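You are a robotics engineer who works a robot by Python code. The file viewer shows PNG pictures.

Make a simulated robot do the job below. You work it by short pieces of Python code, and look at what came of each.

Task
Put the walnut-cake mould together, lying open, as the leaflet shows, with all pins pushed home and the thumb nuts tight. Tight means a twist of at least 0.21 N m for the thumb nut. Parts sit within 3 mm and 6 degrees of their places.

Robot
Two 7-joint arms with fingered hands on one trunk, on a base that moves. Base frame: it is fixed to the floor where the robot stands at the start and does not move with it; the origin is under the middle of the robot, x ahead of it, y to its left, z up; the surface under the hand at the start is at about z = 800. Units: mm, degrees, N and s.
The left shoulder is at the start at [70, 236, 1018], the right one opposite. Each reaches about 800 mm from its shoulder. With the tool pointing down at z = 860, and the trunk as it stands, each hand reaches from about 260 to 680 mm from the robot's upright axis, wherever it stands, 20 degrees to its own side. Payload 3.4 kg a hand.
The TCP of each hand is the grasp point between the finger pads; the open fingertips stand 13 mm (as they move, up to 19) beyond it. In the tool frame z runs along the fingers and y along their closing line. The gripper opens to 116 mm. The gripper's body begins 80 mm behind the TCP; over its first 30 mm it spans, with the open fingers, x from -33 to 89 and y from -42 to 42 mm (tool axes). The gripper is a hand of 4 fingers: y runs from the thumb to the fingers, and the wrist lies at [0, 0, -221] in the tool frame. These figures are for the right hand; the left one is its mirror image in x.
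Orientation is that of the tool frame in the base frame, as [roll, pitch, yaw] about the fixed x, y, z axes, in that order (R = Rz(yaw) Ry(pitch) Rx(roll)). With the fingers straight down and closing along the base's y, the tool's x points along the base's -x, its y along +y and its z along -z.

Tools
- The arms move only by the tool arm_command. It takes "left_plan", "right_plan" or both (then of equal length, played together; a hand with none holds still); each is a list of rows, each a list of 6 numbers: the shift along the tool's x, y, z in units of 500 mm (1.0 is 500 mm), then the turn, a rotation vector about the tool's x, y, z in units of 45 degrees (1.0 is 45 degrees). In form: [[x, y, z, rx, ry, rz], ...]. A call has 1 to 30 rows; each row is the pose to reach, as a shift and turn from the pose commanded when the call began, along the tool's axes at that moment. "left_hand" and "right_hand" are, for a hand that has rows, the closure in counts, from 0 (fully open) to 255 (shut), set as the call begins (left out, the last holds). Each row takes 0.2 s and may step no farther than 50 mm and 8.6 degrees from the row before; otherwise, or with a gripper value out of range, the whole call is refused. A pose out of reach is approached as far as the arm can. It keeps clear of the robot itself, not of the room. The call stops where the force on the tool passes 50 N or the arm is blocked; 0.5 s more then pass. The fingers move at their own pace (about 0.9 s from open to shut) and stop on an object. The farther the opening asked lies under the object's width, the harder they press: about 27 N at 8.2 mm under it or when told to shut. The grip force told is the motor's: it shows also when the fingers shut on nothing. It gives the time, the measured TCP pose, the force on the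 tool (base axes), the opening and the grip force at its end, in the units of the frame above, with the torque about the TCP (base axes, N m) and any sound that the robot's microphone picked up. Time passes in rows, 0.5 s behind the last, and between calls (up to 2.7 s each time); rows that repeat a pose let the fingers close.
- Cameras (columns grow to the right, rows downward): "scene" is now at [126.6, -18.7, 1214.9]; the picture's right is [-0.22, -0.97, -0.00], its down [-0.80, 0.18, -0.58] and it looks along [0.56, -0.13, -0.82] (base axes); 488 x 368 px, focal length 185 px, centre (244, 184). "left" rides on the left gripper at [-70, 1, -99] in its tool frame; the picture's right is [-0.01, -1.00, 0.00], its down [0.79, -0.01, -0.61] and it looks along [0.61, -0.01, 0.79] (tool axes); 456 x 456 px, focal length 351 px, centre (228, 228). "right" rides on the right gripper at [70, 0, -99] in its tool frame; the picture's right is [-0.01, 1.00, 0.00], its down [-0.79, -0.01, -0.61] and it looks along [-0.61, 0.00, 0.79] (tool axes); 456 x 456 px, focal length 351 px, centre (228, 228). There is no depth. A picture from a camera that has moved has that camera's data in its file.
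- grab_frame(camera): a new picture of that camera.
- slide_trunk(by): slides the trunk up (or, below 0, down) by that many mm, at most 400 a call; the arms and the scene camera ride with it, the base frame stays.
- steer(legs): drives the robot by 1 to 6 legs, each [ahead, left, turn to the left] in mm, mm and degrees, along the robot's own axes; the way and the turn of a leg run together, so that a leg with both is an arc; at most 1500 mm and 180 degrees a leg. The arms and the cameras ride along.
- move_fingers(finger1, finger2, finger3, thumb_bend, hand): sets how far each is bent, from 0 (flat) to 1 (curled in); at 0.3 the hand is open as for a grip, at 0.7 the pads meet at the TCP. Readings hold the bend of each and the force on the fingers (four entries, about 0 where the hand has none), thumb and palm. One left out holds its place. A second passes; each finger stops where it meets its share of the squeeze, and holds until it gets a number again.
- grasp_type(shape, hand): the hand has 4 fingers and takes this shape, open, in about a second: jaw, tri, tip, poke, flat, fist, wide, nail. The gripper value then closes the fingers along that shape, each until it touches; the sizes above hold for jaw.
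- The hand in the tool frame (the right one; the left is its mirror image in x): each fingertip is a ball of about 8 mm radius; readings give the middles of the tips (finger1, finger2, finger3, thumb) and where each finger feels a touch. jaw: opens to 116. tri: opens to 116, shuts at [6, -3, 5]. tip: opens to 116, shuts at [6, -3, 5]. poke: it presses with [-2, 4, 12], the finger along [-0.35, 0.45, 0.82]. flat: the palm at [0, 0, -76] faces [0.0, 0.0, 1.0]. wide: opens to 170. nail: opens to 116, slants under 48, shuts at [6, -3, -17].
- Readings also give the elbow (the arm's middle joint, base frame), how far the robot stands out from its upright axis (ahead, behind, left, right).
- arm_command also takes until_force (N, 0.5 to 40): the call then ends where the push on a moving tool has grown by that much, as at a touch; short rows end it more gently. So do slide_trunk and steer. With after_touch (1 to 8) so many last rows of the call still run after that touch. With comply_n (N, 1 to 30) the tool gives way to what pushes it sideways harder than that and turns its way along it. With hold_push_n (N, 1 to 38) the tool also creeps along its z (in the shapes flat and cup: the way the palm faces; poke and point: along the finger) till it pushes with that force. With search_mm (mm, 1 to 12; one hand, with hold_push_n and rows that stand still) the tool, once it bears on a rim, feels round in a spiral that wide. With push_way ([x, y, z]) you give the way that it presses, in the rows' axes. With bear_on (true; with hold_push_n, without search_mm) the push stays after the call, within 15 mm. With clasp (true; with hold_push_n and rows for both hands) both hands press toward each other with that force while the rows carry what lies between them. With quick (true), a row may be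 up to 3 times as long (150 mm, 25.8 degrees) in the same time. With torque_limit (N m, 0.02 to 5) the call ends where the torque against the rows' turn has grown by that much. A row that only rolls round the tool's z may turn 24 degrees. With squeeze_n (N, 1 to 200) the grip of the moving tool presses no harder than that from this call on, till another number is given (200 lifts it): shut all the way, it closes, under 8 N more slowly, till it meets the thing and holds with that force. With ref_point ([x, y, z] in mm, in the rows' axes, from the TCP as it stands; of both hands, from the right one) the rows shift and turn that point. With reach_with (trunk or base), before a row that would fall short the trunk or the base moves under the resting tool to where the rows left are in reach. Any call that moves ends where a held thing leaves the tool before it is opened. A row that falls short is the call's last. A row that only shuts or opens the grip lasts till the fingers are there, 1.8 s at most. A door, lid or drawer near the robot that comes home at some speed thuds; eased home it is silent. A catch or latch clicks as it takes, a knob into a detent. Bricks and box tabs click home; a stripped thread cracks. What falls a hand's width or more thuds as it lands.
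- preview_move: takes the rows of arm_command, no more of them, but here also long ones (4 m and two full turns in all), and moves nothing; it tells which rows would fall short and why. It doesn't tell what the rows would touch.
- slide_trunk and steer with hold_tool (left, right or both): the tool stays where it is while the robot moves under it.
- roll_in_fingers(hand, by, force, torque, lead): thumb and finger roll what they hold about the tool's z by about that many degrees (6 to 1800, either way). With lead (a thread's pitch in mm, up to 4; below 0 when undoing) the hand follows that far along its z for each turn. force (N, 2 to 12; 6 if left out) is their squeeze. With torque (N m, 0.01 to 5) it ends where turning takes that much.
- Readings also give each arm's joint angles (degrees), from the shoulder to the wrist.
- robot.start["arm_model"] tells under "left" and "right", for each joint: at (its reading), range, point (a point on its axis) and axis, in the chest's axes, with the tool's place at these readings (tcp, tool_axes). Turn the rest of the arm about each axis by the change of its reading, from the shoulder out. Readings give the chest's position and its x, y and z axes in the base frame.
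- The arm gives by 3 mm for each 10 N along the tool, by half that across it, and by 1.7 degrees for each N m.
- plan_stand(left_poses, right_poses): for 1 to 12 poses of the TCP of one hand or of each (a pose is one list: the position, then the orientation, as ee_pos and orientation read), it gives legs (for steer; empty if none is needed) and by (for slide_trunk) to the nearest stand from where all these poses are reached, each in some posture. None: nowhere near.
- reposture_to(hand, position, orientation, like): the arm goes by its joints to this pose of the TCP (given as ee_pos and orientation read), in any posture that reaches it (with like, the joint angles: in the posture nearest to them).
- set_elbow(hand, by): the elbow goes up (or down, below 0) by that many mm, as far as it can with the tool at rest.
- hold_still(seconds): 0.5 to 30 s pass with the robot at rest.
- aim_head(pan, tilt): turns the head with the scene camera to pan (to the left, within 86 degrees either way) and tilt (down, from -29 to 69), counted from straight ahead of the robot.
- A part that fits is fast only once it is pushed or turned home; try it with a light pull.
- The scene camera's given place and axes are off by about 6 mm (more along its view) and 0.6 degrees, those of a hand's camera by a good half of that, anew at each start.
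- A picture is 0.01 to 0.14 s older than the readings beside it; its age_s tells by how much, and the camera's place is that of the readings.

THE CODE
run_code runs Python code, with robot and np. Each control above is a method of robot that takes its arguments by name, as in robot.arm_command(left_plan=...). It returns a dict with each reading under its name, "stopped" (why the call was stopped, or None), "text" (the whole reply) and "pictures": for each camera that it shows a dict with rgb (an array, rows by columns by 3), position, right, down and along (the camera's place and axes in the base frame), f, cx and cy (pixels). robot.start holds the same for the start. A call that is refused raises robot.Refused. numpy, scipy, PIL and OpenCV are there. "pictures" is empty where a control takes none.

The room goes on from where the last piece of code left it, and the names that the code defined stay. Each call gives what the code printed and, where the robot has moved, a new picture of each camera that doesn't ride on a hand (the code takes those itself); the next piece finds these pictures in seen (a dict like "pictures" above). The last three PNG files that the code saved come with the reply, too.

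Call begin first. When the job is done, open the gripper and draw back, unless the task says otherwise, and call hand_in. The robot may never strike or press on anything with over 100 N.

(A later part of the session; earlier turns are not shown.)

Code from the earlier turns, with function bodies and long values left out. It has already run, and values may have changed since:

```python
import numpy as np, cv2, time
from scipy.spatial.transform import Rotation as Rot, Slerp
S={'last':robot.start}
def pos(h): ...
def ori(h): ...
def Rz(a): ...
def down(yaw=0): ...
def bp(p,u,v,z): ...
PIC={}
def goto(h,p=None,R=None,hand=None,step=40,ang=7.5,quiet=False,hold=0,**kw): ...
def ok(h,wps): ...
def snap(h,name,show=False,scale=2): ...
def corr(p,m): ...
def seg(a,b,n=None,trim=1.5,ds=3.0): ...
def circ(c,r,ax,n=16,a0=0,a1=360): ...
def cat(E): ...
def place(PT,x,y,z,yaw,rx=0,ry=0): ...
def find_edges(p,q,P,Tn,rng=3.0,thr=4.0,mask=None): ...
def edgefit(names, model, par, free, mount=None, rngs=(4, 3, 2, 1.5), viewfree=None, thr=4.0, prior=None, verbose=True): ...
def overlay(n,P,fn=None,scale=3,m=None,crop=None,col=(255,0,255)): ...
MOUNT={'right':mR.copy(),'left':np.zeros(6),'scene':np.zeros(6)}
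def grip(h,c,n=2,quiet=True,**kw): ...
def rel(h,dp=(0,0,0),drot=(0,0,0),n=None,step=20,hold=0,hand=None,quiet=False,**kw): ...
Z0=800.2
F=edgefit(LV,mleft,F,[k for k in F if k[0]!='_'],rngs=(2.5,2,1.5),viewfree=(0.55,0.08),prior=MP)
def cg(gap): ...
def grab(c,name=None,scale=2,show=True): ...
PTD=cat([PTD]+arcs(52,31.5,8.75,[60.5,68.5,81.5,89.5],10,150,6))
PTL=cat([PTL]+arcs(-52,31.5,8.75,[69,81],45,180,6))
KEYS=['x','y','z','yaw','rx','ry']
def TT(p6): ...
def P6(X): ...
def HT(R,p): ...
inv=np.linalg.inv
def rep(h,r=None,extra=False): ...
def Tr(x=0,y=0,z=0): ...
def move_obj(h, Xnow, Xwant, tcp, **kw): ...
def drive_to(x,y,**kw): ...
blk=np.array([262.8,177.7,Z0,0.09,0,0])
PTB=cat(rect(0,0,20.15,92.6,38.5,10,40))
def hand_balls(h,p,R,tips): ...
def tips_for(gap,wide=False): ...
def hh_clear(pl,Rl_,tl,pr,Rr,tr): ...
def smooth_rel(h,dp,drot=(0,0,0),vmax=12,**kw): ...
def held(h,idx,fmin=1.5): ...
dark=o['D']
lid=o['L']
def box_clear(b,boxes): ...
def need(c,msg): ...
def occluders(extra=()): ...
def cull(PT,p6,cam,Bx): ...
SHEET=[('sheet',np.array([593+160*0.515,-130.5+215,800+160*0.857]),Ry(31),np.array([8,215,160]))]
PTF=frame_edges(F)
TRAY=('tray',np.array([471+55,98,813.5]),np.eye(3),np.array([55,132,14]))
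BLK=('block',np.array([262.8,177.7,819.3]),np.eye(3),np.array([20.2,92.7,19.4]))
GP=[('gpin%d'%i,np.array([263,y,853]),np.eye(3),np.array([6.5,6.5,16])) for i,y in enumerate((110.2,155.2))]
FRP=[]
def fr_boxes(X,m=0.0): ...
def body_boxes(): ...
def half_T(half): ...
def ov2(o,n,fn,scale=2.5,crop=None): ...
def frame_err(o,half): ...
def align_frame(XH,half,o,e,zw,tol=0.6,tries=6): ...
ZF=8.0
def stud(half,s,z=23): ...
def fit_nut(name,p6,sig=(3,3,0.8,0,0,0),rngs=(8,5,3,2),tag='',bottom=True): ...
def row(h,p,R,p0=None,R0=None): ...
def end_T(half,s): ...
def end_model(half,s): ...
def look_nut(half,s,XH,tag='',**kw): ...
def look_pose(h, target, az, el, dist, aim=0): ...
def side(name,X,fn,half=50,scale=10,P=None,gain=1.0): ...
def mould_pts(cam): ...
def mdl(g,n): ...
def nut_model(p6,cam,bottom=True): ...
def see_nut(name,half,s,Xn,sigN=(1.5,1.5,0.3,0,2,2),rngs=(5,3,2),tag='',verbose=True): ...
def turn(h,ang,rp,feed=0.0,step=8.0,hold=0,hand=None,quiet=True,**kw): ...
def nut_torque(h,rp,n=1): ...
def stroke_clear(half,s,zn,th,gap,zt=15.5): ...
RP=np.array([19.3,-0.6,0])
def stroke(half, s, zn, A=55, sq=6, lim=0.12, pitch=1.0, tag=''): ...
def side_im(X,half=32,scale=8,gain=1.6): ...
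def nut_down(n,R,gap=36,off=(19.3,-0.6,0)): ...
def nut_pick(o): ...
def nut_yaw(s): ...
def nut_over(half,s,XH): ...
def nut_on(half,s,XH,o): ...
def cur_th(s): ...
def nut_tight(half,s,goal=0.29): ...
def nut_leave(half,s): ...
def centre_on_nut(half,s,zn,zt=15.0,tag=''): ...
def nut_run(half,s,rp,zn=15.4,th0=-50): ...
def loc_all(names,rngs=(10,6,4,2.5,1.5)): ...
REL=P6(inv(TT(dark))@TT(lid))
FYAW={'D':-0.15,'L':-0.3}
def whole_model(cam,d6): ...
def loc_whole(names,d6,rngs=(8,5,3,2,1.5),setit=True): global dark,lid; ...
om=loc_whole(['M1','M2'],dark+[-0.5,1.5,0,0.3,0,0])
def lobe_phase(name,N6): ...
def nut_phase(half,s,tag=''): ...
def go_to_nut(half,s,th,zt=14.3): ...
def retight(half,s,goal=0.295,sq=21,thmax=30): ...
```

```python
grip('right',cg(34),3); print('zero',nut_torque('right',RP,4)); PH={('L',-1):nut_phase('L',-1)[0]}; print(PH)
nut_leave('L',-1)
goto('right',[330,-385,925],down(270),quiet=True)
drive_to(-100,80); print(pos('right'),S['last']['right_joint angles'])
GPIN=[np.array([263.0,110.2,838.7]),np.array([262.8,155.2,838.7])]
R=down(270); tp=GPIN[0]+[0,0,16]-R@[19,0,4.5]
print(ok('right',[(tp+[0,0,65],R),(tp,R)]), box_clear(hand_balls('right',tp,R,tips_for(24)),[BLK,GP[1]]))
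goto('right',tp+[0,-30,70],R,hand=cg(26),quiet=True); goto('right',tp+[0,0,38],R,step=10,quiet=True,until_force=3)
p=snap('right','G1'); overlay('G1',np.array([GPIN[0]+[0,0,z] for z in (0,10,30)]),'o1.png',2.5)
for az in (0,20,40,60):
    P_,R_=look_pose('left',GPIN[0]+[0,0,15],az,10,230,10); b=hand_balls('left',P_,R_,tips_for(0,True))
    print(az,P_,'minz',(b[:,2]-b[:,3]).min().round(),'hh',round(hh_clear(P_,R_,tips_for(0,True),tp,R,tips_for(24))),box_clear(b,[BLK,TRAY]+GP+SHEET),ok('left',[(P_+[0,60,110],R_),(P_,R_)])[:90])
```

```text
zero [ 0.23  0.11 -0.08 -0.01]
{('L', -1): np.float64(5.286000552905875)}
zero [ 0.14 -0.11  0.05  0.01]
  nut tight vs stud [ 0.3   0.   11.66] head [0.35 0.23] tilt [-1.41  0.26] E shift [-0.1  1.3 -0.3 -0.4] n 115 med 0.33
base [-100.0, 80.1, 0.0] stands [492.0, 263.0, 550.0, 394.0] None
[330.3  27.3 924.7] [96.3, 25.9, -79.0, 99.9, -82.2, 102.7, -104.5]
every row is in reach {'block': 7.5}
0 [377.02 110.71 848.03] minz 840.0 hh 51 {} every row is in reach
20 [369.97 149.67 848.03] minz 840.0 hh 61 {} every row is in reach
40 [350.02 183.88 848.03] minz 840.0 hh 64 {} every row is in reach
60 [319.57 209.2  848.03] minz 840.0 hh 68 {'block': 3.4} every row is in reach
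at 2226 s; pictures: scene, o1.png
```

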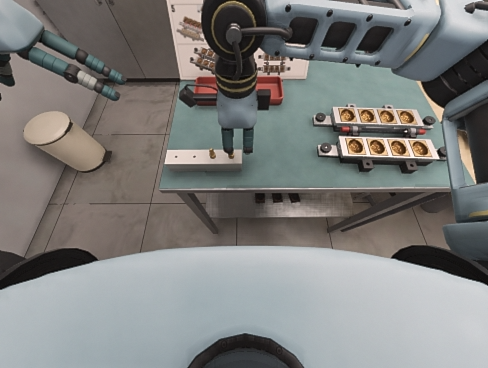

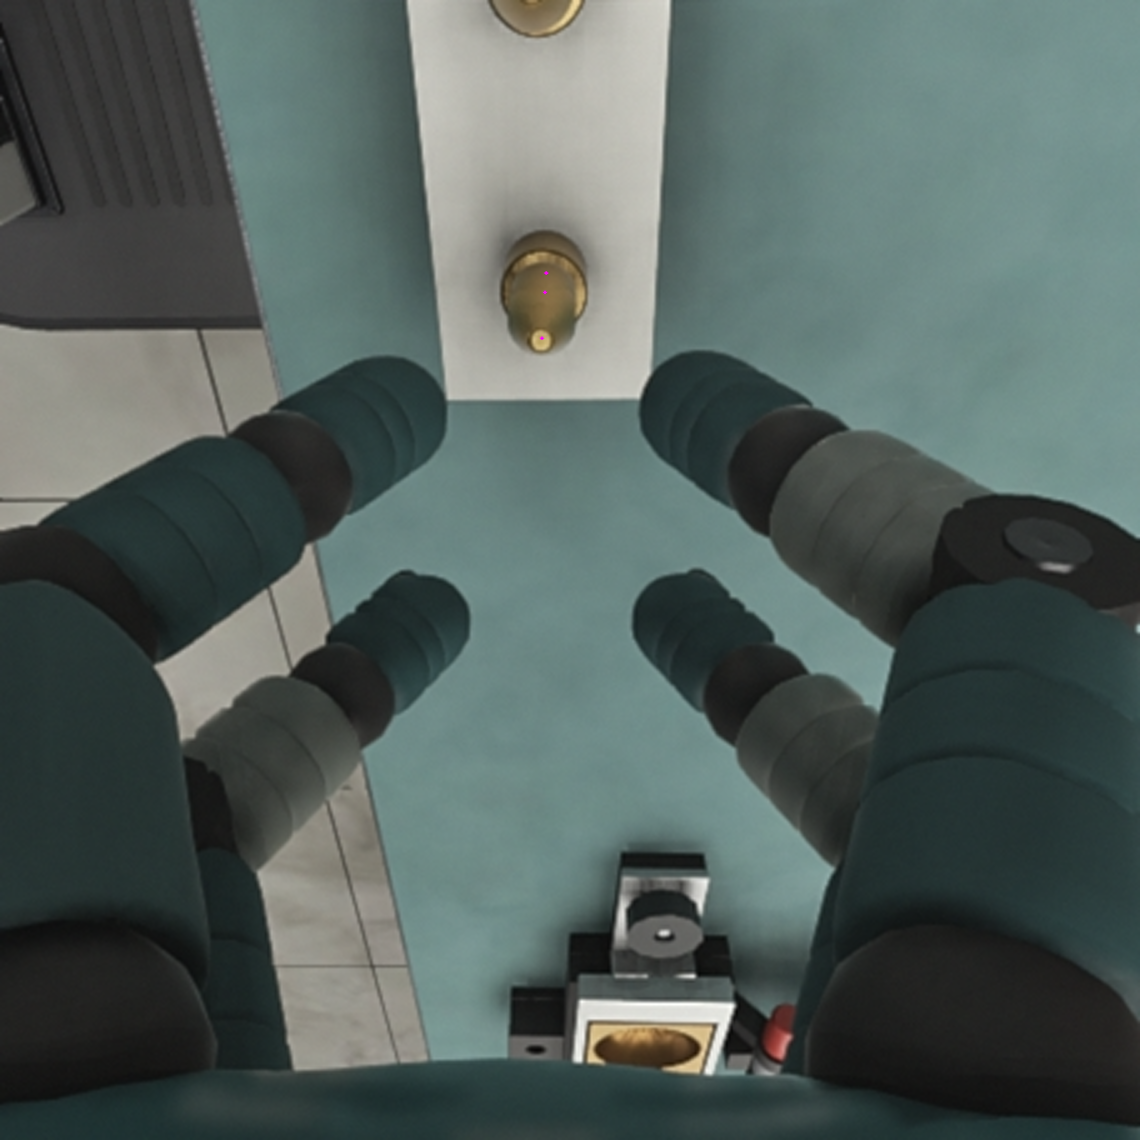

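```python
P_,R_=look_pose('left',GPIN[0]+[0,0,15],35,9,225,10); b=hand_balls('left',P_,R_,tips_for(0,True)); print(box_clear(b,[BLK,TRAY]+GP+SHEET),hh_clear(P_,R_,tips_for(0,True),tp,R,tips_for(24)))
goto('left',P_+[0,60,110],R_,quiet=True); goto('left',P_+[0,0,40],R_,step=20,quiet=True,until_force=4); goto('left',P_,R_,step=10,until_force=3)
pl=snap('left','G1l'); side('G1l',GPIN[0]+[0,20,15],'o1.png',half=60,scale=9,P=np.array([g+[0,0,z] for g in GPIN for z in (0,5,10,15,20,25,30)]))
```

```text
{} 59.22443215982837
left t 2234.8 pos [351.9, 174.4, 844.3] ori [-179.4, -33.8, -145.8] F [-0.9, -0.9, -0.3] M [0.01, 0.01, 0.02] gap 169.7 gf 0.0 ff [0.0, 0.0, 0.1, 0.0, 0.1, 0.0]
at 2235 s; pictures: scene, o1.png
```

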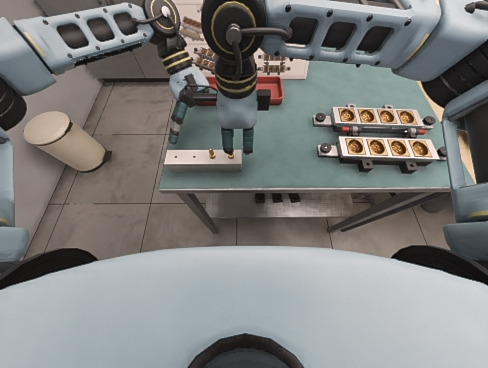

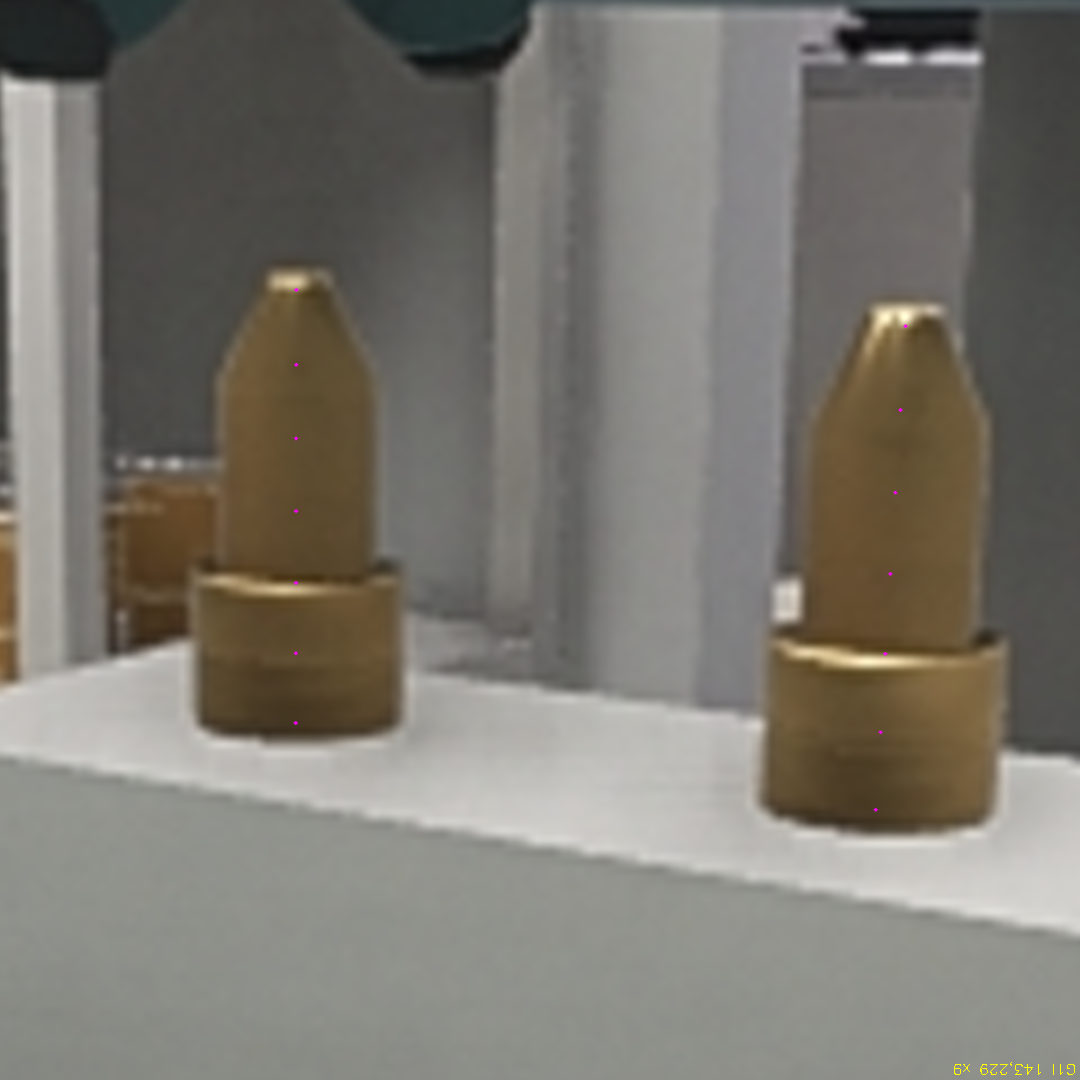

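```python
GL={'low':0}
def gpin_model(p6,cam):
    cl=(inv(TT(p6))@np.append(cam,1))[:3]; a=np.degrees(np.arctan2(cl[1],cl[0])); el=np.degrees(np.arctan2(cl[2]-15,np.hypot(cl[0],cl[1]))); E=[]
    def sil(r0,z0,r1,z1,n):
        for k in (-90,90):
            u=Rz(a+k)[:,0]; E.append(seg(u*r0+[0,0,z0],u*r1+[0,0,z1],n,trim=0.8))
    sil(7.5,0,7.5,10,4 if el>40 else 7); sil(5.5,13 if el>40 else 11,5.5,23.5,4 if el>40 else 8)
    E.append(circ([0,0,0],7.5,'z',10,a-70,a+85))
    if el>40: E+=[circ([0,0,10],7.5,'z',14,a-95,a+110),circ([0,0,30],2.2,'z',8),circ([0,0,23.5],5.5,'z',4,a+95,a+135),circ([0,0,23.5],5.5,'z',4,a-125,a-85)]
    else:
        sil(5.5,23.5,2.2,30,4); E.append(circ([0,0,30],2.2,'z',3,a+140,a+260))
        if GL['low']: sil(GL['r'],-GL['low'],GL['r'],-1.5,5)
    return cat(E)
def fit_gpin(names,p6,sig=(2,2,0.5,0,1,1),extra=None,rngs=(6,4,2.5,1.5),tag=''):
    mods={n:gpin_model(p6,corr(PIC[n],MOUNT[PIC[n]['cam']])['position']) for n in names}
    par={};free=[];pri={}; obs=[('G',p6,sig)]+([('X',extra[1],extra[2])] if extra else [])
    for t,p0,sg in obs:
        for k,v,s in zip(KEYS,p0,sg):
            par[t+k]=float(v)
            if s: free.append(t+k); pri[t+k]=(float(v),s)
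    xm={n:extra[0](corr(PIC[n],MOUNT[PIC[n]['cam']])['position']) for n in names} if extra else {}
    def model(g,n): return cat([place(mods[n],*[g['G'+k] for k in KEYS])]+([place(xm[n],*[g['X'+k] for k in KEYS])] if extra else []))
    g=edgefit(names,model,par,free,rngs=rngs,viewfree=(0.6,0.08) if len(names)>1 else None,prior=pri,verbose=False,thr=3)
    o={t:np.array([g[t+k] for k in KEYS]) for t,_,_ in obs}; o.update(_n=g['_n'],_med=g['_med'],_views=g['_views'],_P={n:model(g,n)[0] for n in names},names=list(names))
    print('  gpin',tag,o['G'],'shift',(o['G']-p6).round(1),'n',o['_n'],'med %.2f'%o['_med'])
    return o
def gpin_down(i,R,zg=17.5):
    g6=np.array([*GPIN[i],0,0,0]); off=R@[19,-0.4,4.6]
    p=snap('right','G1'); o=fit_gpin(['G1'],g6,sig=(2,2,0.4,0,0.5,0.5),tag='hover'); need(o['_med']<0.5 and np.abs(o['G']-g6)[:2].max()<3,'bad')
    e=o['G'][:3]+[0,0,zg]-off-p['tcp']; r=rel('right',e*[0.8,0.8,1],step=4,quiet=True,until_force=2.5); need(not r['stopped'],'touch')
    for k in range(5):
        p=snap('right','G1'); o=fit_gpin(['G1'],g6,sig=(2,2,0.4,0,0.5,0.5),tag='down'); e=o['G'][:3]+[0,0,zg]-off-p['tcp']; print('   e',e)
        if np.abs(e[:2]).max()<0.6 and abs(e[2])<1: break
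        rel('right',e*0.6,quiet=True,until_force=2.5)
    ov2(o,'G1','o1.png',6,crop=(140,80,300,230)); return p,o
p,o=gpin_down(0,down(270)); grab('left','G1l',show=False); side('G1l',GPIN[0]+[0,0,15],'o2.png',half=50,scale=9)
```

```text
  gpin hover [262.85 110.16 838.59   0.     1.6   -0.42] shift [-0.2 -0.  -0.1  0.   1.6 -0.4] n 56 med 0.36
  gpin down [262.36 109.2  833.5    0.     3.45   0.65] shift [-0.6 -1.  -5.2  0.   3.5  0.6] n 55 med 0.39
   e [ 0.22 -2.   -4.54]
  gpin down [261.89 110.08 835.84   0.     2.38  -0.14] shift [-1.1 -0.1 -2.9  0.   2.4 -0.1] n 56 med 0.53
   e [0.72 0.48 0.64]
  gpin down [261.53 109.42 834.18   0.     3.25   0.53] shift [-1.5 -0.8 -4.5  0.   3.3  0.5] n 55 med 0.44
   e [ 0.36 -0.24 -1.12]
  gpin down [261.59 109.57 834.86   0.     1.96   0.41] shift [-1.4 -0.6 -3.8  0.   2.   0.4] n 56 med 0.36
   e [ 0.42 -0.09 -0.45]
at 2242 s; pictures: scene, o1.png, o2.png
```

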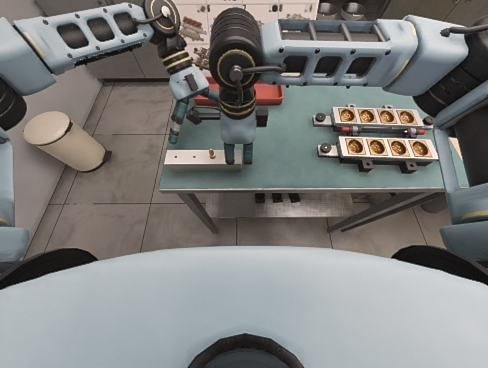

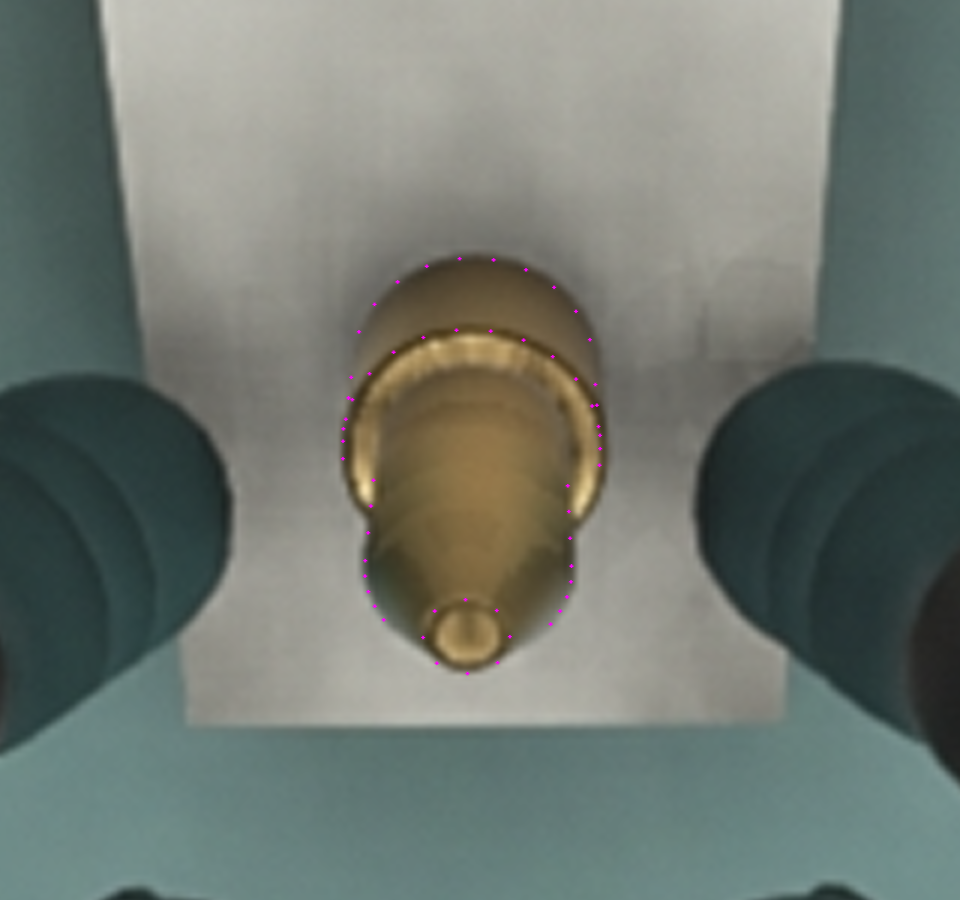

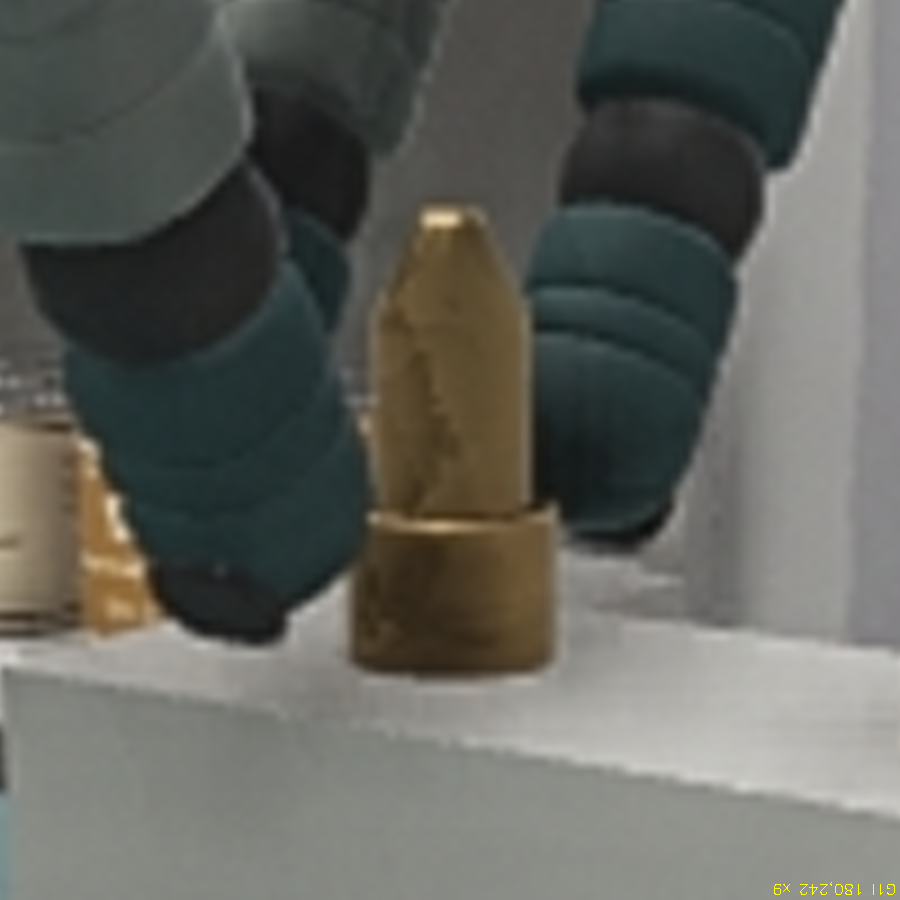

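```python
GD=dict(rc=7.5,hc=10.,rs=5.5,hs=23.5,rt=2.2,ht=30.,rc2=7.5)
def gpin_model(p6,cam,D=None):
    D=D or GD
    cl=(inv(TT(p6))@np.append(cam,1))[:3]; a=np.degrees(np.arctan2(cl[1],cl[0])); el=np.degrees(np.arctan2(cl[2]-15,np.hypot(cl[0],cl[1]))); E=[]
    def sil(r0,z0,r1,z1,n):
        for k in (-90,90):
            u=Rz(a+k)[:,0]; E.append(seg(u*r0+[0,0,z0],u*r1+[0,0,z1],n,trim=0.8))
    sil(D['rc'],0,D['rc'],D['hc'],4 if el>40 else 7); sil(D['rs'],17 if el>40 else 11,D['rs'],D['hs'],4 if el>40 else 8)
    E.append(circ([0,0,0],D['rc'],'z',10,a-70,a+85))
    if el>40: E+=[circ([0,0,D['hc']],D['rc2'],'z',14,a-95,a+110),circ([0,0,D['ht']],D['rt'],'z',8),circ([0,0,D['hs']],D['rs'],'z',3,a+95,a+130),circ([0,0,D['hs']],D['rs'],'z',3,a-118,a-83)]
    else:
        sil(D['rs'],D['hs'],D['rt'],D['ht'],4); E.append(circ([0,0,D['ht']],D['rt'],'z',3,a+140,a+260))
        if GL['low']: sil(GL['r'],-GL['low'],GL['r'],-1.5,5)
    return cat(E)
g6=np.array([*GPIN[0],0,0,0])
def mdl(g,n):
    cam=corr(PIC[n],MOUNT[PIC[n]['cam']])['position']
    return cat([place(gpin_model(g6,cam,g),g['x'],g['y'],838.7,0)]+([place(PTB,g['bx'],g['by'],Z0,blk[3])] if n=='G1' else []))
par=dict(GD,x=262.8,y=110.2,bx=blk[0],by=blk[1])
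g=edgefit(['G1','G1l'],mdl,par,list(par),rngs=(4,2.5,1.5,1.2),viewfree=(0.5,0.05),thr=3,prior={k:(v,0.7) for k,v in GD.items()}); print(g['_views'])
overlay('G1',mdl(g,'G1')[0],'o1.png',6,m=MOUNT['right']+g['_views'][0],crop=(140,80,300,230))
GD={k:float(g[k]) for k in GD}; p=PIC['G1']; print(p['tcp'],(np.array([g['x'],g['y'],838.7])-p['tcp'])@p['R'])
```

```text
fit: n 133 med 0.17 rms 0.35 {'rc': 7.56, 'hc': 10.16, 'rs': 5.57, 'hs': 22.98, 'rt': 1.65, 'ht': 31.28, 'rc2': 6.91, 'x': 261.56, 'y': 109.27, 'bx': 261.43, 'by': 176.91}
[[-0.37  1.72 -0.46 -0.03  0.   -0.04]
 [ 0.03  0.   -0.55 -0.    0.    0.01]]
[261.57  90.66 857.41] [18.46 -0.02 18.86]
at 2242 s; pictures: o1.png
```

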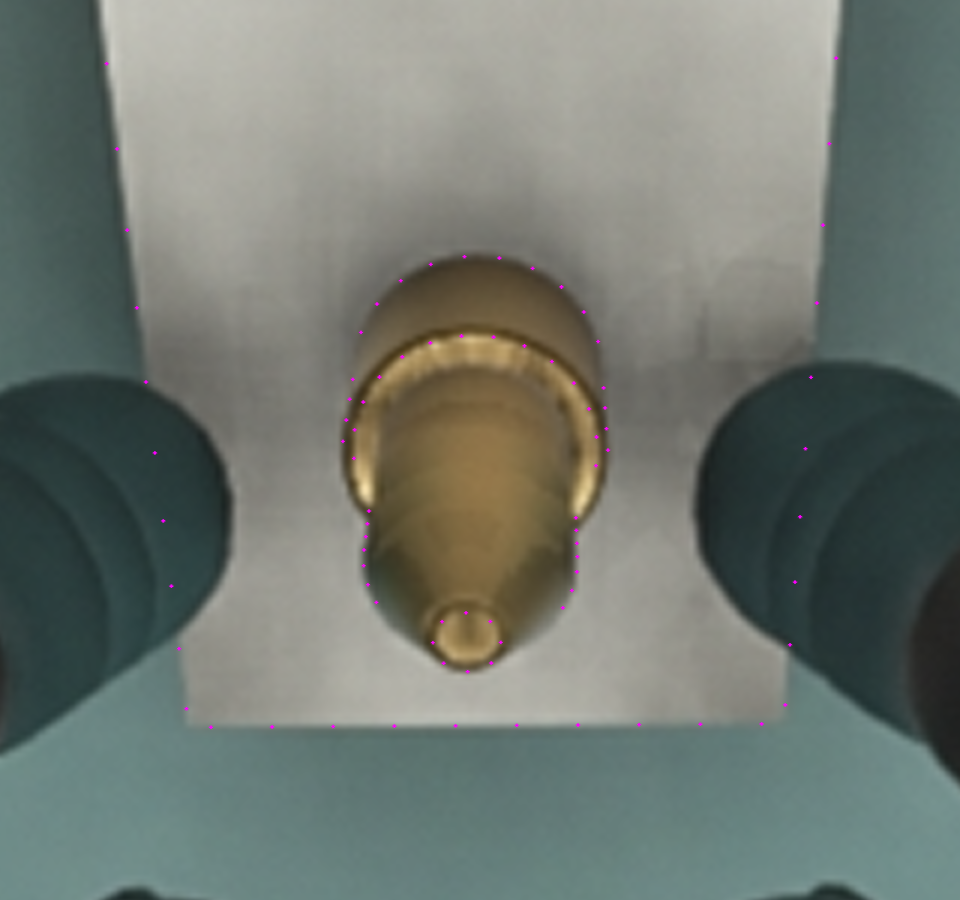

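```python
GD.update(ht=30.6,hs=23.3,rt=1.7,rc2=6.95,rc=7.55,rs=5.55,hc=10.1)
def gpin_centre(i,R,zg=17.5):
    g6=np.array([*GPIN[i],0,0,0]); off=R@[19,-0.3,4.6]
    for k in range(6):
        p=snap('right','G1'); o=fit_gpin(['G1'],g6,sig=(2,2,0,0,0,0),tag='at'); e=o['G'][:3]+[0,0,zg]-off-p['tcp']; print('   e',e)
        need(o['_med']<0.6 and np.abs(o['G']-g6)[:2].max()<3.5,'bad')
        if np.abs(e[:2]).max()<0.6 and abs(e[2])<1: break
        r=rel('right',e*[0.65,0.65,0.9 if abs(e[2])>3 else 0.6],step=4,quiet=True,until_force=2.5); need(not r['stopped'],'touch')
    ov2(o,'G1','o1.png',6,crop=(140,80,300,230)); return p,o
def gpin_lift(o,i):
    r=grip('right',255,8,quiet=False,squeeze_n=6); print(r['right_fingertips'],r.get('right_touch')); need(held('right',(0,4),2),'no pinch')
    for k in range(3):
        r=rel('right',[0,0,7],n=5,until_force=4,quiet=False); need(held('right',(0,4),1.5),'lost'); need(not r['stopped'],'sticks')
    p=snap('right','G2'); grab('left','G2l',show=False)
    o=fit_gpin(['G2','G2l'],o['G']+[0,0,21,0,0,0],sig=(2,2,1,0,3,3),tag='lifted'); XH=inv(HT(p['R'],p['tcp']))@TT(o['G']); print(XH[:3,3],XH[:3,2])
    ov2(o,'G2','o1.png',6,crop=(140,80,300,230)); side('G2l',GPIN[i]+[0,0,22],'o2.png',half=50,scale=10,P=np.array([(TT(o['G'])@[0,0,z,1])[:3] for z in (-15,-10,-5,0,10,30)])); return p,o,XH
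p,o=gpin_centre(0,down(270)); p,o,XH=gpin_lift(o,0)
```

```text
gpin at [261.99 110.9  838.7    0.     0.     0.  ] shift [-1.   0.7  0.   0.   0.   0. ] n 54 med 0.23
   e [0.72 1.29 3.45]
  gpin at [262.56 110.21 838.7    0.     0.     0.  ] shift [-0.4  0.   0.   0.   0.   0. ] n 53 med 0.28
   e [-0.55 -0.41  0.21]
right t 2246.7 pos [263.7, 92.5, 860.7] ori [-180.0, -0.4, 90.0] F [-0.25, -0.01, 0.12] M [-0.03, 0.0, 0.0] gap 6.1 gf 6.1 ff [4.9, 0.1, 0.0, 0.1, 4.7, 0.1] 
[[18.7, 12.1, 3.4], [-19.2, 8.3, 3.3], [-18.9, -3.9, 3.4], [18.2, -11.8, 3.7]] [[19.1, 6.0, 3.9], None, None, [19.7, -4.3, 5.1]]
right t 2248.2 pos [264.1, 91.9, 869.1] ori [-180.0, -0.4, 90.0] F [-0.6, 0.4, -0.8] M [0.01, -0.01, -0.01] gap 6.1 gf 6.1 ff [4.9, 0.1, 0.0, 0.0, 4.8, 0.0] 
right t 2249.6 pos [264.3, 91.0, 874.5] ori [-180.0, -0.4, 90.0] F [-0.2, -0.3, 0.6] M [0.01, 0.03, -0.03] gap 6.1 gf 6.3 ff [4.8, 0.1, 0.1, 0.0, 4.8, 0.0] 
right t 2251.0 pos [262.8, 91.8, 882.4] ori [-180.0, -0.4, 90.0] F [-0.1, -1.0, 0.3] M [0.0, -0.01, 0.0] gap 6.1 gf 6.1 ff [4.9, 0.0, 0.0, 0.0, 4.7, 0.1] 
  gpin lifted [262.49 109.42 859.41   0.     0.45   0.67] shift [-0.1 -0.8 -0.3  0.   0.5  0.7] n 62 med 0.28
[18.13 -0.81 23.04] [-0.    0.01 -1.  ]
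at 2252 s; pictures: scene, o1.png, o2.png
```

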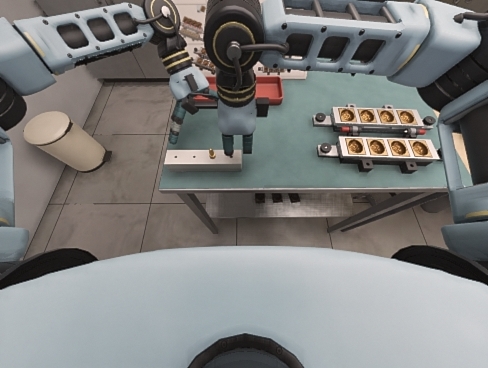

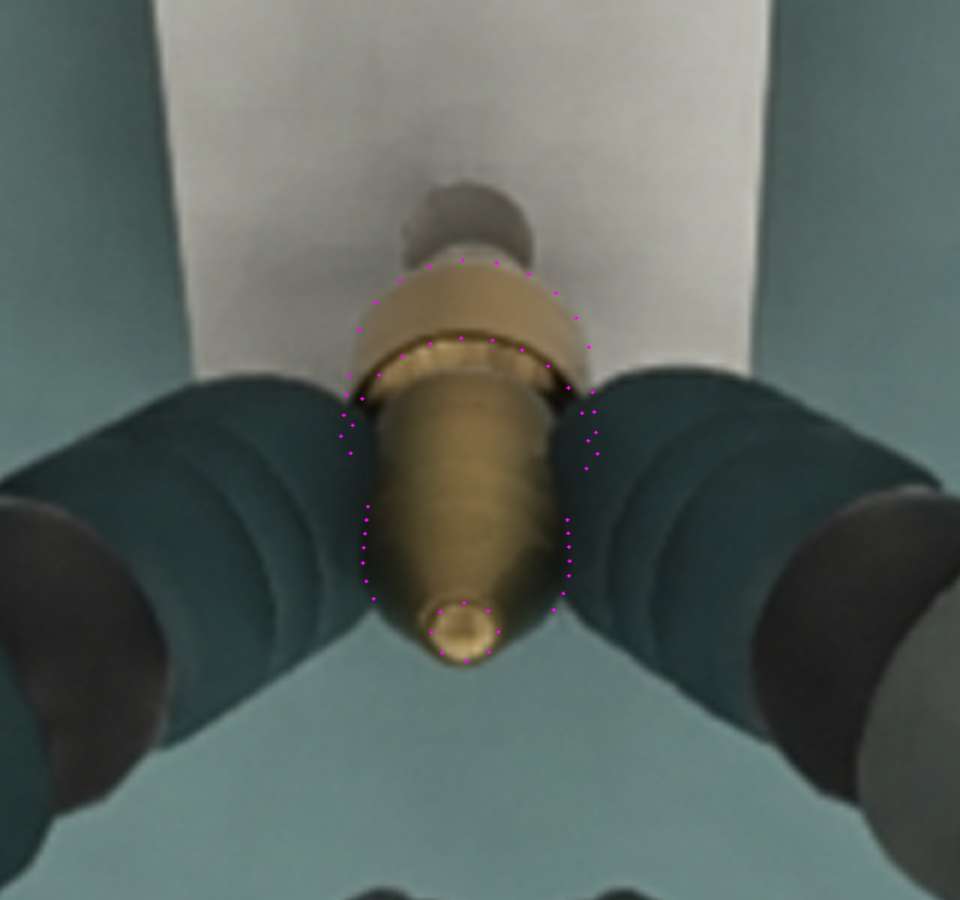

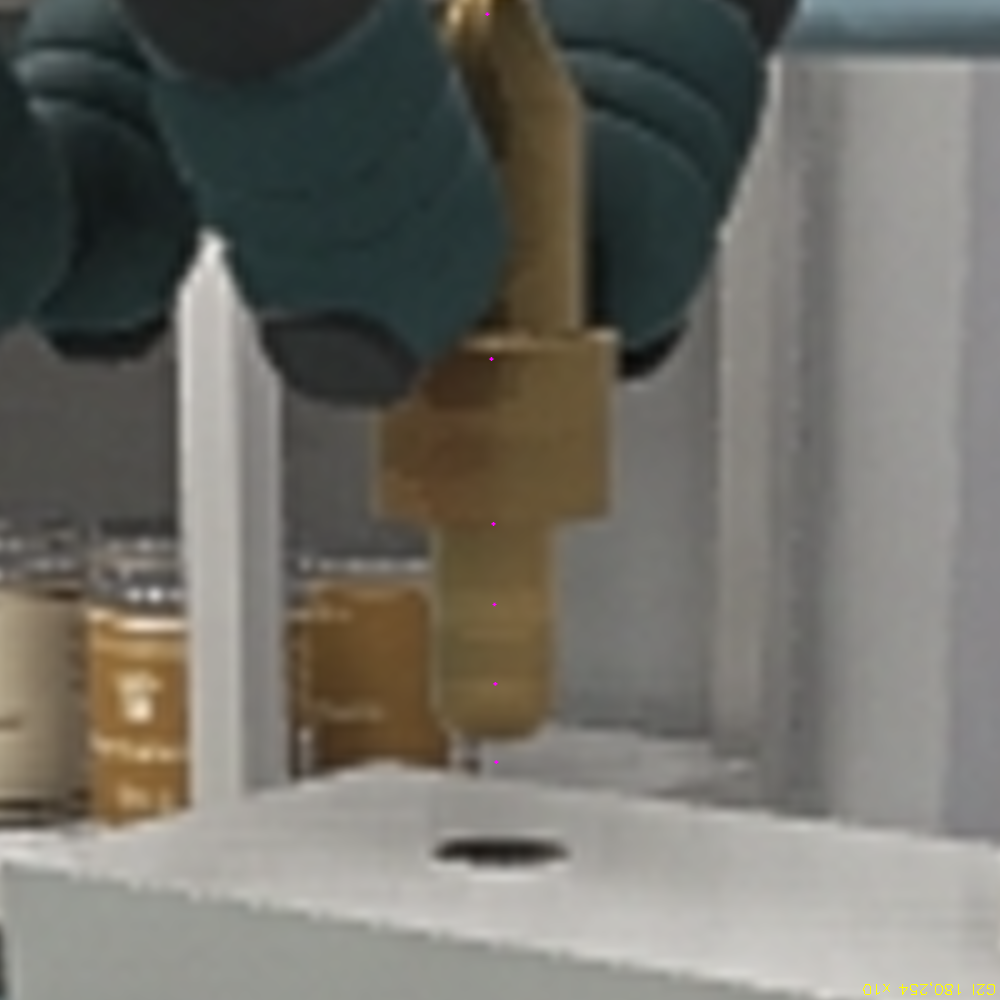

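```python
def lug(s,z=20.3,d=None): return (TT(dark if d is None else d)@[-45,s*54,z,1])[:3]
def gp_pose(p,XH):
    X=HT(p['R'],p['tcp'])@XH; ax=X[:3,2]; return np.array([*X[:3,3],0,-np.degrees(np.arcsin(ax[1])),np.degrees(np.arcsin(ax[0]))])
def look_gpin(XH,s,tag='',sig=(1,1,0.05,0,1,1),names=('G3',)):
    p=snap('right','G3'); g6=gp_pose(p,XH); Xg=TT(g6)
    Bg=[((Xg@[0,0,5,1])[:3],Rz(a),(8.3,3.6,5.6)) for a in (0,45,90,135)]+[((Xg@[0,0,-7,1])[:3],Rz(a),(4.6,2,7.2)) for a in (0,45,90,135)]
    o=fit_gpin(list(names),g6,sig=sig,extra=(lambda cam:cull(whole_model(cam,dark),dark,cam,Bg),dark,(1.5,1.5,0.4,0.4,0,0)),rngs=(5,3,2,1.5),tag=tag)
    L=lug(s,d=o['X']); o['d']=o['G'][:3]-L; o['dt']=(TT(o['G'])@[0,0,-14,1])[:3]-L; o['dp']=(TT(o['G'])@[0,0,18,1])[:3]-L
    print('     collar',o['d'],'tip',o['dt'],'pinch',o['dp'][:2],'mould shift',(o['X']-dark)[:4].round(1),'F',S['last']['right_mean force']); return p,o
def gpin_over(XH,s):
    smooth_rel('right',[0,-15,18],vmax=6,quiet=True)
    Rw=down(180+dark[3]); tp=lug(s)+[0,0,14+32]-Rw@XH[:3,3]
    t=ok('right',[(np.array([270,-60,905.]),down(225)),(tp,Rw),(tp-[0,0,48],Rw)]); print(t); need(t.startswith('every'),t)
    smooth_rel('right',np.array([270,-60,905.])-pos('right'),[0,0,-45],vmax=16,quiet=True); need(held('right',(0,4),1.5),'lost')
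    smooth_rel('right',tp+[0,0,10]-pos('right'),Rot.from_matrix(Rw@ori('right').T).as_rotvec(degrees=True),vmax=16,quiet=True); need(held('right',(0,4),1.5),'lost')
    smooth_rel('right',[0,0,-28],vmax=6,quiet=True)
    p,o=look_gpin(XH,s,'high'); ov2(o,'G3','o1.png',2.5); ov2(o,'G3','o2.png',8,crop=(160,70,280,210)); return p,o
p,o=gpin_over(XH,-1); rep('right')
```

```text
every row is in reach
  gpin high [ 244.73 -340.43  848.99    0.     -2.22   -1.98] shift [ 1.2 -1.4  0.   0.  -2.8 -1.6] n 102 med 0.15
     collar [-0.68 -2.23 28.77] tip [-0.2  -2.77 14.79] pinch [-1.3  -1.53] mould shift [ 0.   0.3 -0.3 -0. ] F [0.24, -0.04, -0.31]
right t 2268.6 pos [224.5, -337.8, 872.1] ori [179.9, -0.2, -3.1] F [0.24, -0.04, -0.31] M [-0.02, 0.0, 0.03] gap 4.5 gf 6.2 ff [5.3, 0.0, 0.1, 0.0, 5.5, 0.1]
at 2269 s; pictures: scene, o1.png, o2.png
```

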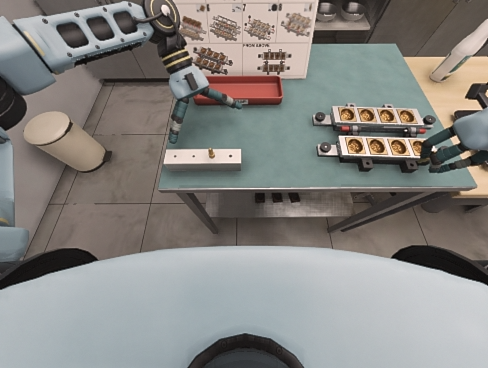

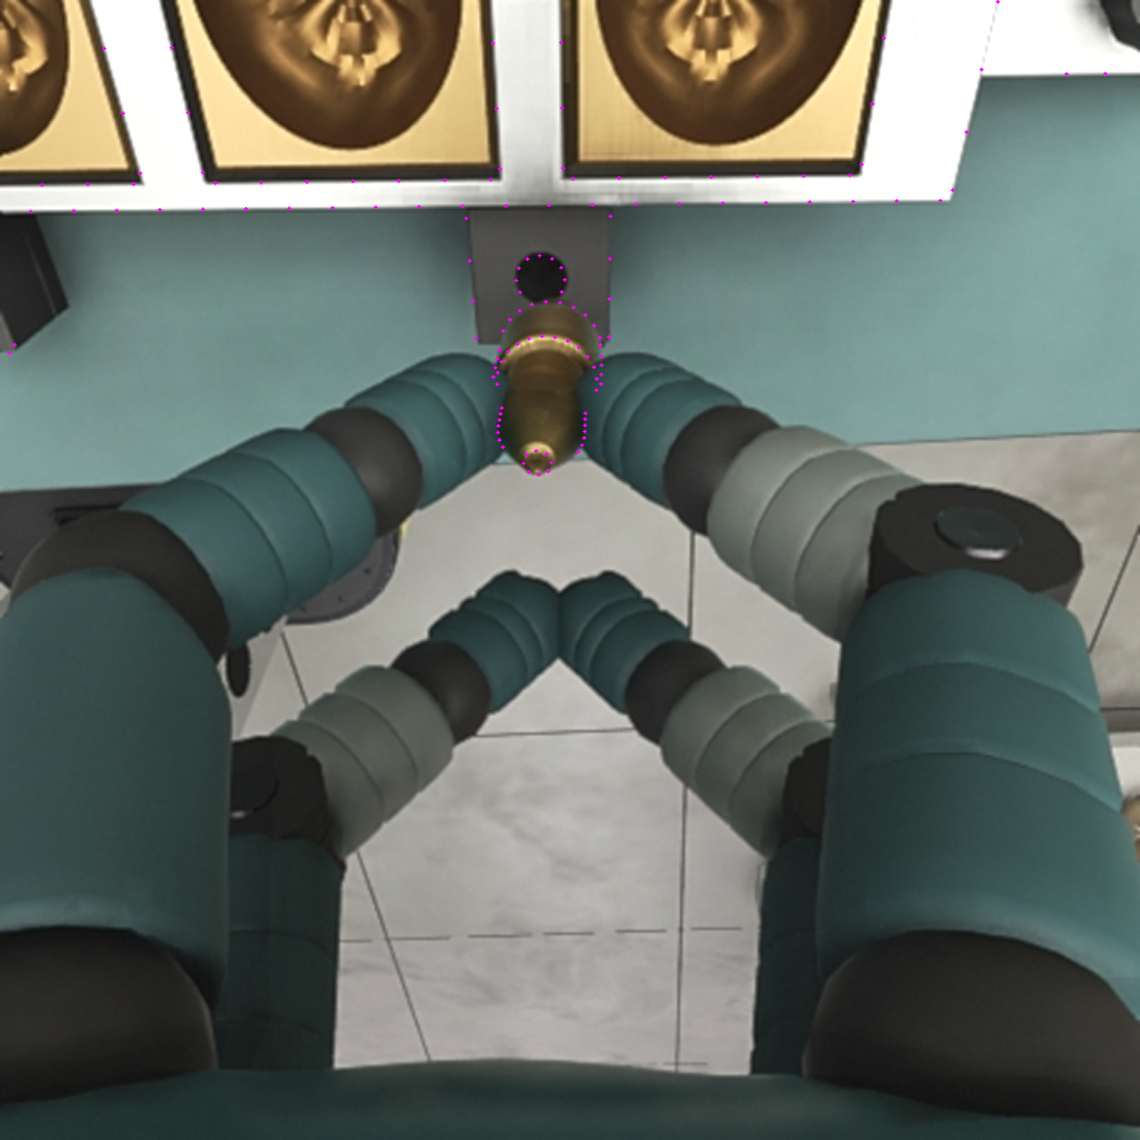

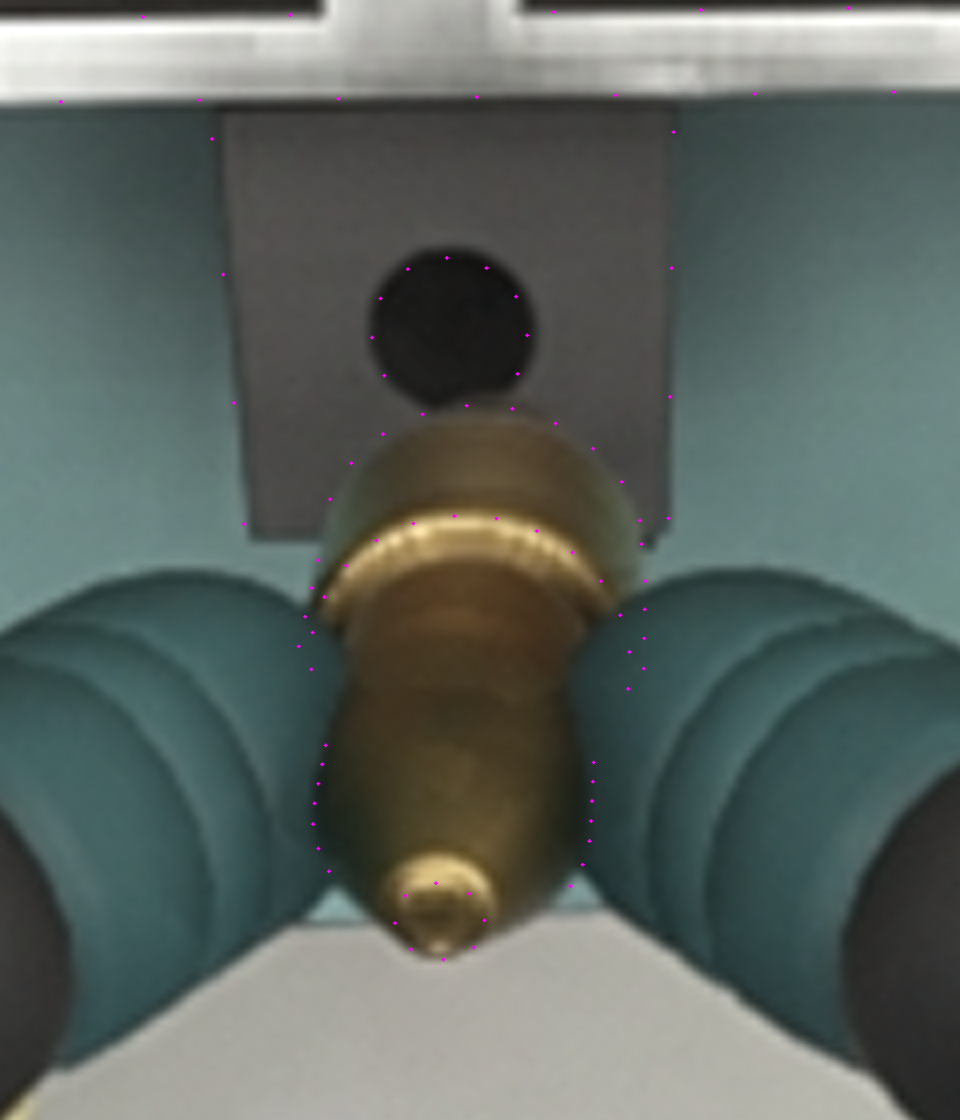

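```python
def gpin_in(XH,s,p,o):
    XH=inv(HT(p['R'],p['tcp']))@TT(o['G'])
    Xn=TT(o['G']); Xw=HT(np.eye(3),lug(s,d=o['X'])+[0.25*o['d'][0],0.25*o['d'][1],14+3.5])
    r=move_obj('right',Xn,Xw,pos('right'),step=3,quiet=True,until_force=2); need(not r['stopped'],'touch')
    for it in range(5):
        p,o=look_gpin(XH,s,'near')
        if np.hypot(*o['dt'][:2])<0.55: break
        rel('right',[-0.6*o['dt'][0],-0.6*o['dt'][1],0],quiet=True,until_force=2)
    ov2(o,'G3','o1.png',8,crop=(160,70,280,210))
    for it in range(6):
        e=o['dt'] if o['d'][2]>12 else o['dp']
        r=rel('right',[-0.5*e[0],-0.5*e[1],-min(7,o['d'][2]+1.5)],n=7,until_force=2.5,quiet=True)
        p,o=look_gpin(XH,s,'down'+(' STOP' if r['stopped'] else ''),sig=(1,1,0.05,0,2,2))
        if r['stopped']: break
    ov2(o,'G3','o2.png',8,crop=(160,70,280,210)); return p,o,XH
p,o,XH=gpin_in(XH,-1,p,o); rep('right')
```

```text
gpin near [ 244.05 -338.83  837.7     0.      2.2     1.43] shift [-0.3  0.6  0.   0.   2.2  1.4] n 92 med 0.12
     collar [-1.44 -0.68 17.5 ] tip [-1.79 -0.15  3.51] pinch [-0.99 -1.38] mould shift [ 0.1  0.4 -0.3  0. ] F [0.13, -0.44, -0.26]
  gpin near [ 244.59 -338.5   838.31    0.      0.34    2.03] shift [-0.4  0.7 -0.   0.   0.3  2. ] n 94 med 0.11
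     collar [-0.55 -0.57 17.56] tip [-1.04 -0.49  3.57] pinch [ 0.09 -0.68] mould shift [-0.2  0.6  0.3  0. ] F [0.08, 0.01, -0.35]
  gpin near [ 246.24 -338.91  838.22    0.      1.28    0.24] shift [-0.1  0.7  0.   0.   1.2  0.2] n 89 med 0.17
     collar [ 0.72 -0.41 17.63] tip [ 0.66 -0.1   3.64] pinch [ 0.79 -0.82] mould shift [0.1 0.1 0.1 0. ] F [-0.22, -0.1, -0.22]
  gpin near [ 246.12 -338.95  838.23    0.      1.63    0.46] shift [-0.2  0.7  0.   0.   1.6  0.4] n 91 med 0.16
     collar [ 0.6  -0.41 17.63] tip [ 0.49 -0.01  3.64] pinch [ 0.74 -0.92] mould shift [0.1 0.  0.1 0. ] F [-0.06, -0.23, -0.35]
  gpin down [ 245.44 -337.55  831.07    0.      1.39    2.03] shift [-0.4  0.2  0.   0.   1.3  2.1] n 85 med 0.08
     collar [ 0.13 -0.3  10.14] tip [-0.37  0.04 -3.85] pinch [ 0.76 -0.74] mould shift [-0.1  1.3  0.4  0.1] F [0.22, -0.56, 0.55]
  gpin down STOP [ 245.41 -338.75  829.14    0.      2.59    1.36] shift [-0.   0.6  0.   0.   2.5  1.3] n 82 med 0.16
     collar [ 0.08 -0.52  8.01] tip [-0.26  0.11 -5.97] pinch [ 0.5  -1.34] mould shift [-0.1  0.4  0.6  0.1] F [0.43, -0.14, 0.07]
right t 2279.6 pos [227.1, -337.8, 854.2] ori [-177.9, 1.9, -3.0] F [0.43, -0.14, 0.07] M [0.02, 0.0, -0.01] gap 5.2 gf 5.9 ff [5.2, 0.1, 0.0, 0.1, 5.1, 0.0]
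at 2280 s; pictures: scene, o1.png, o2.png
```

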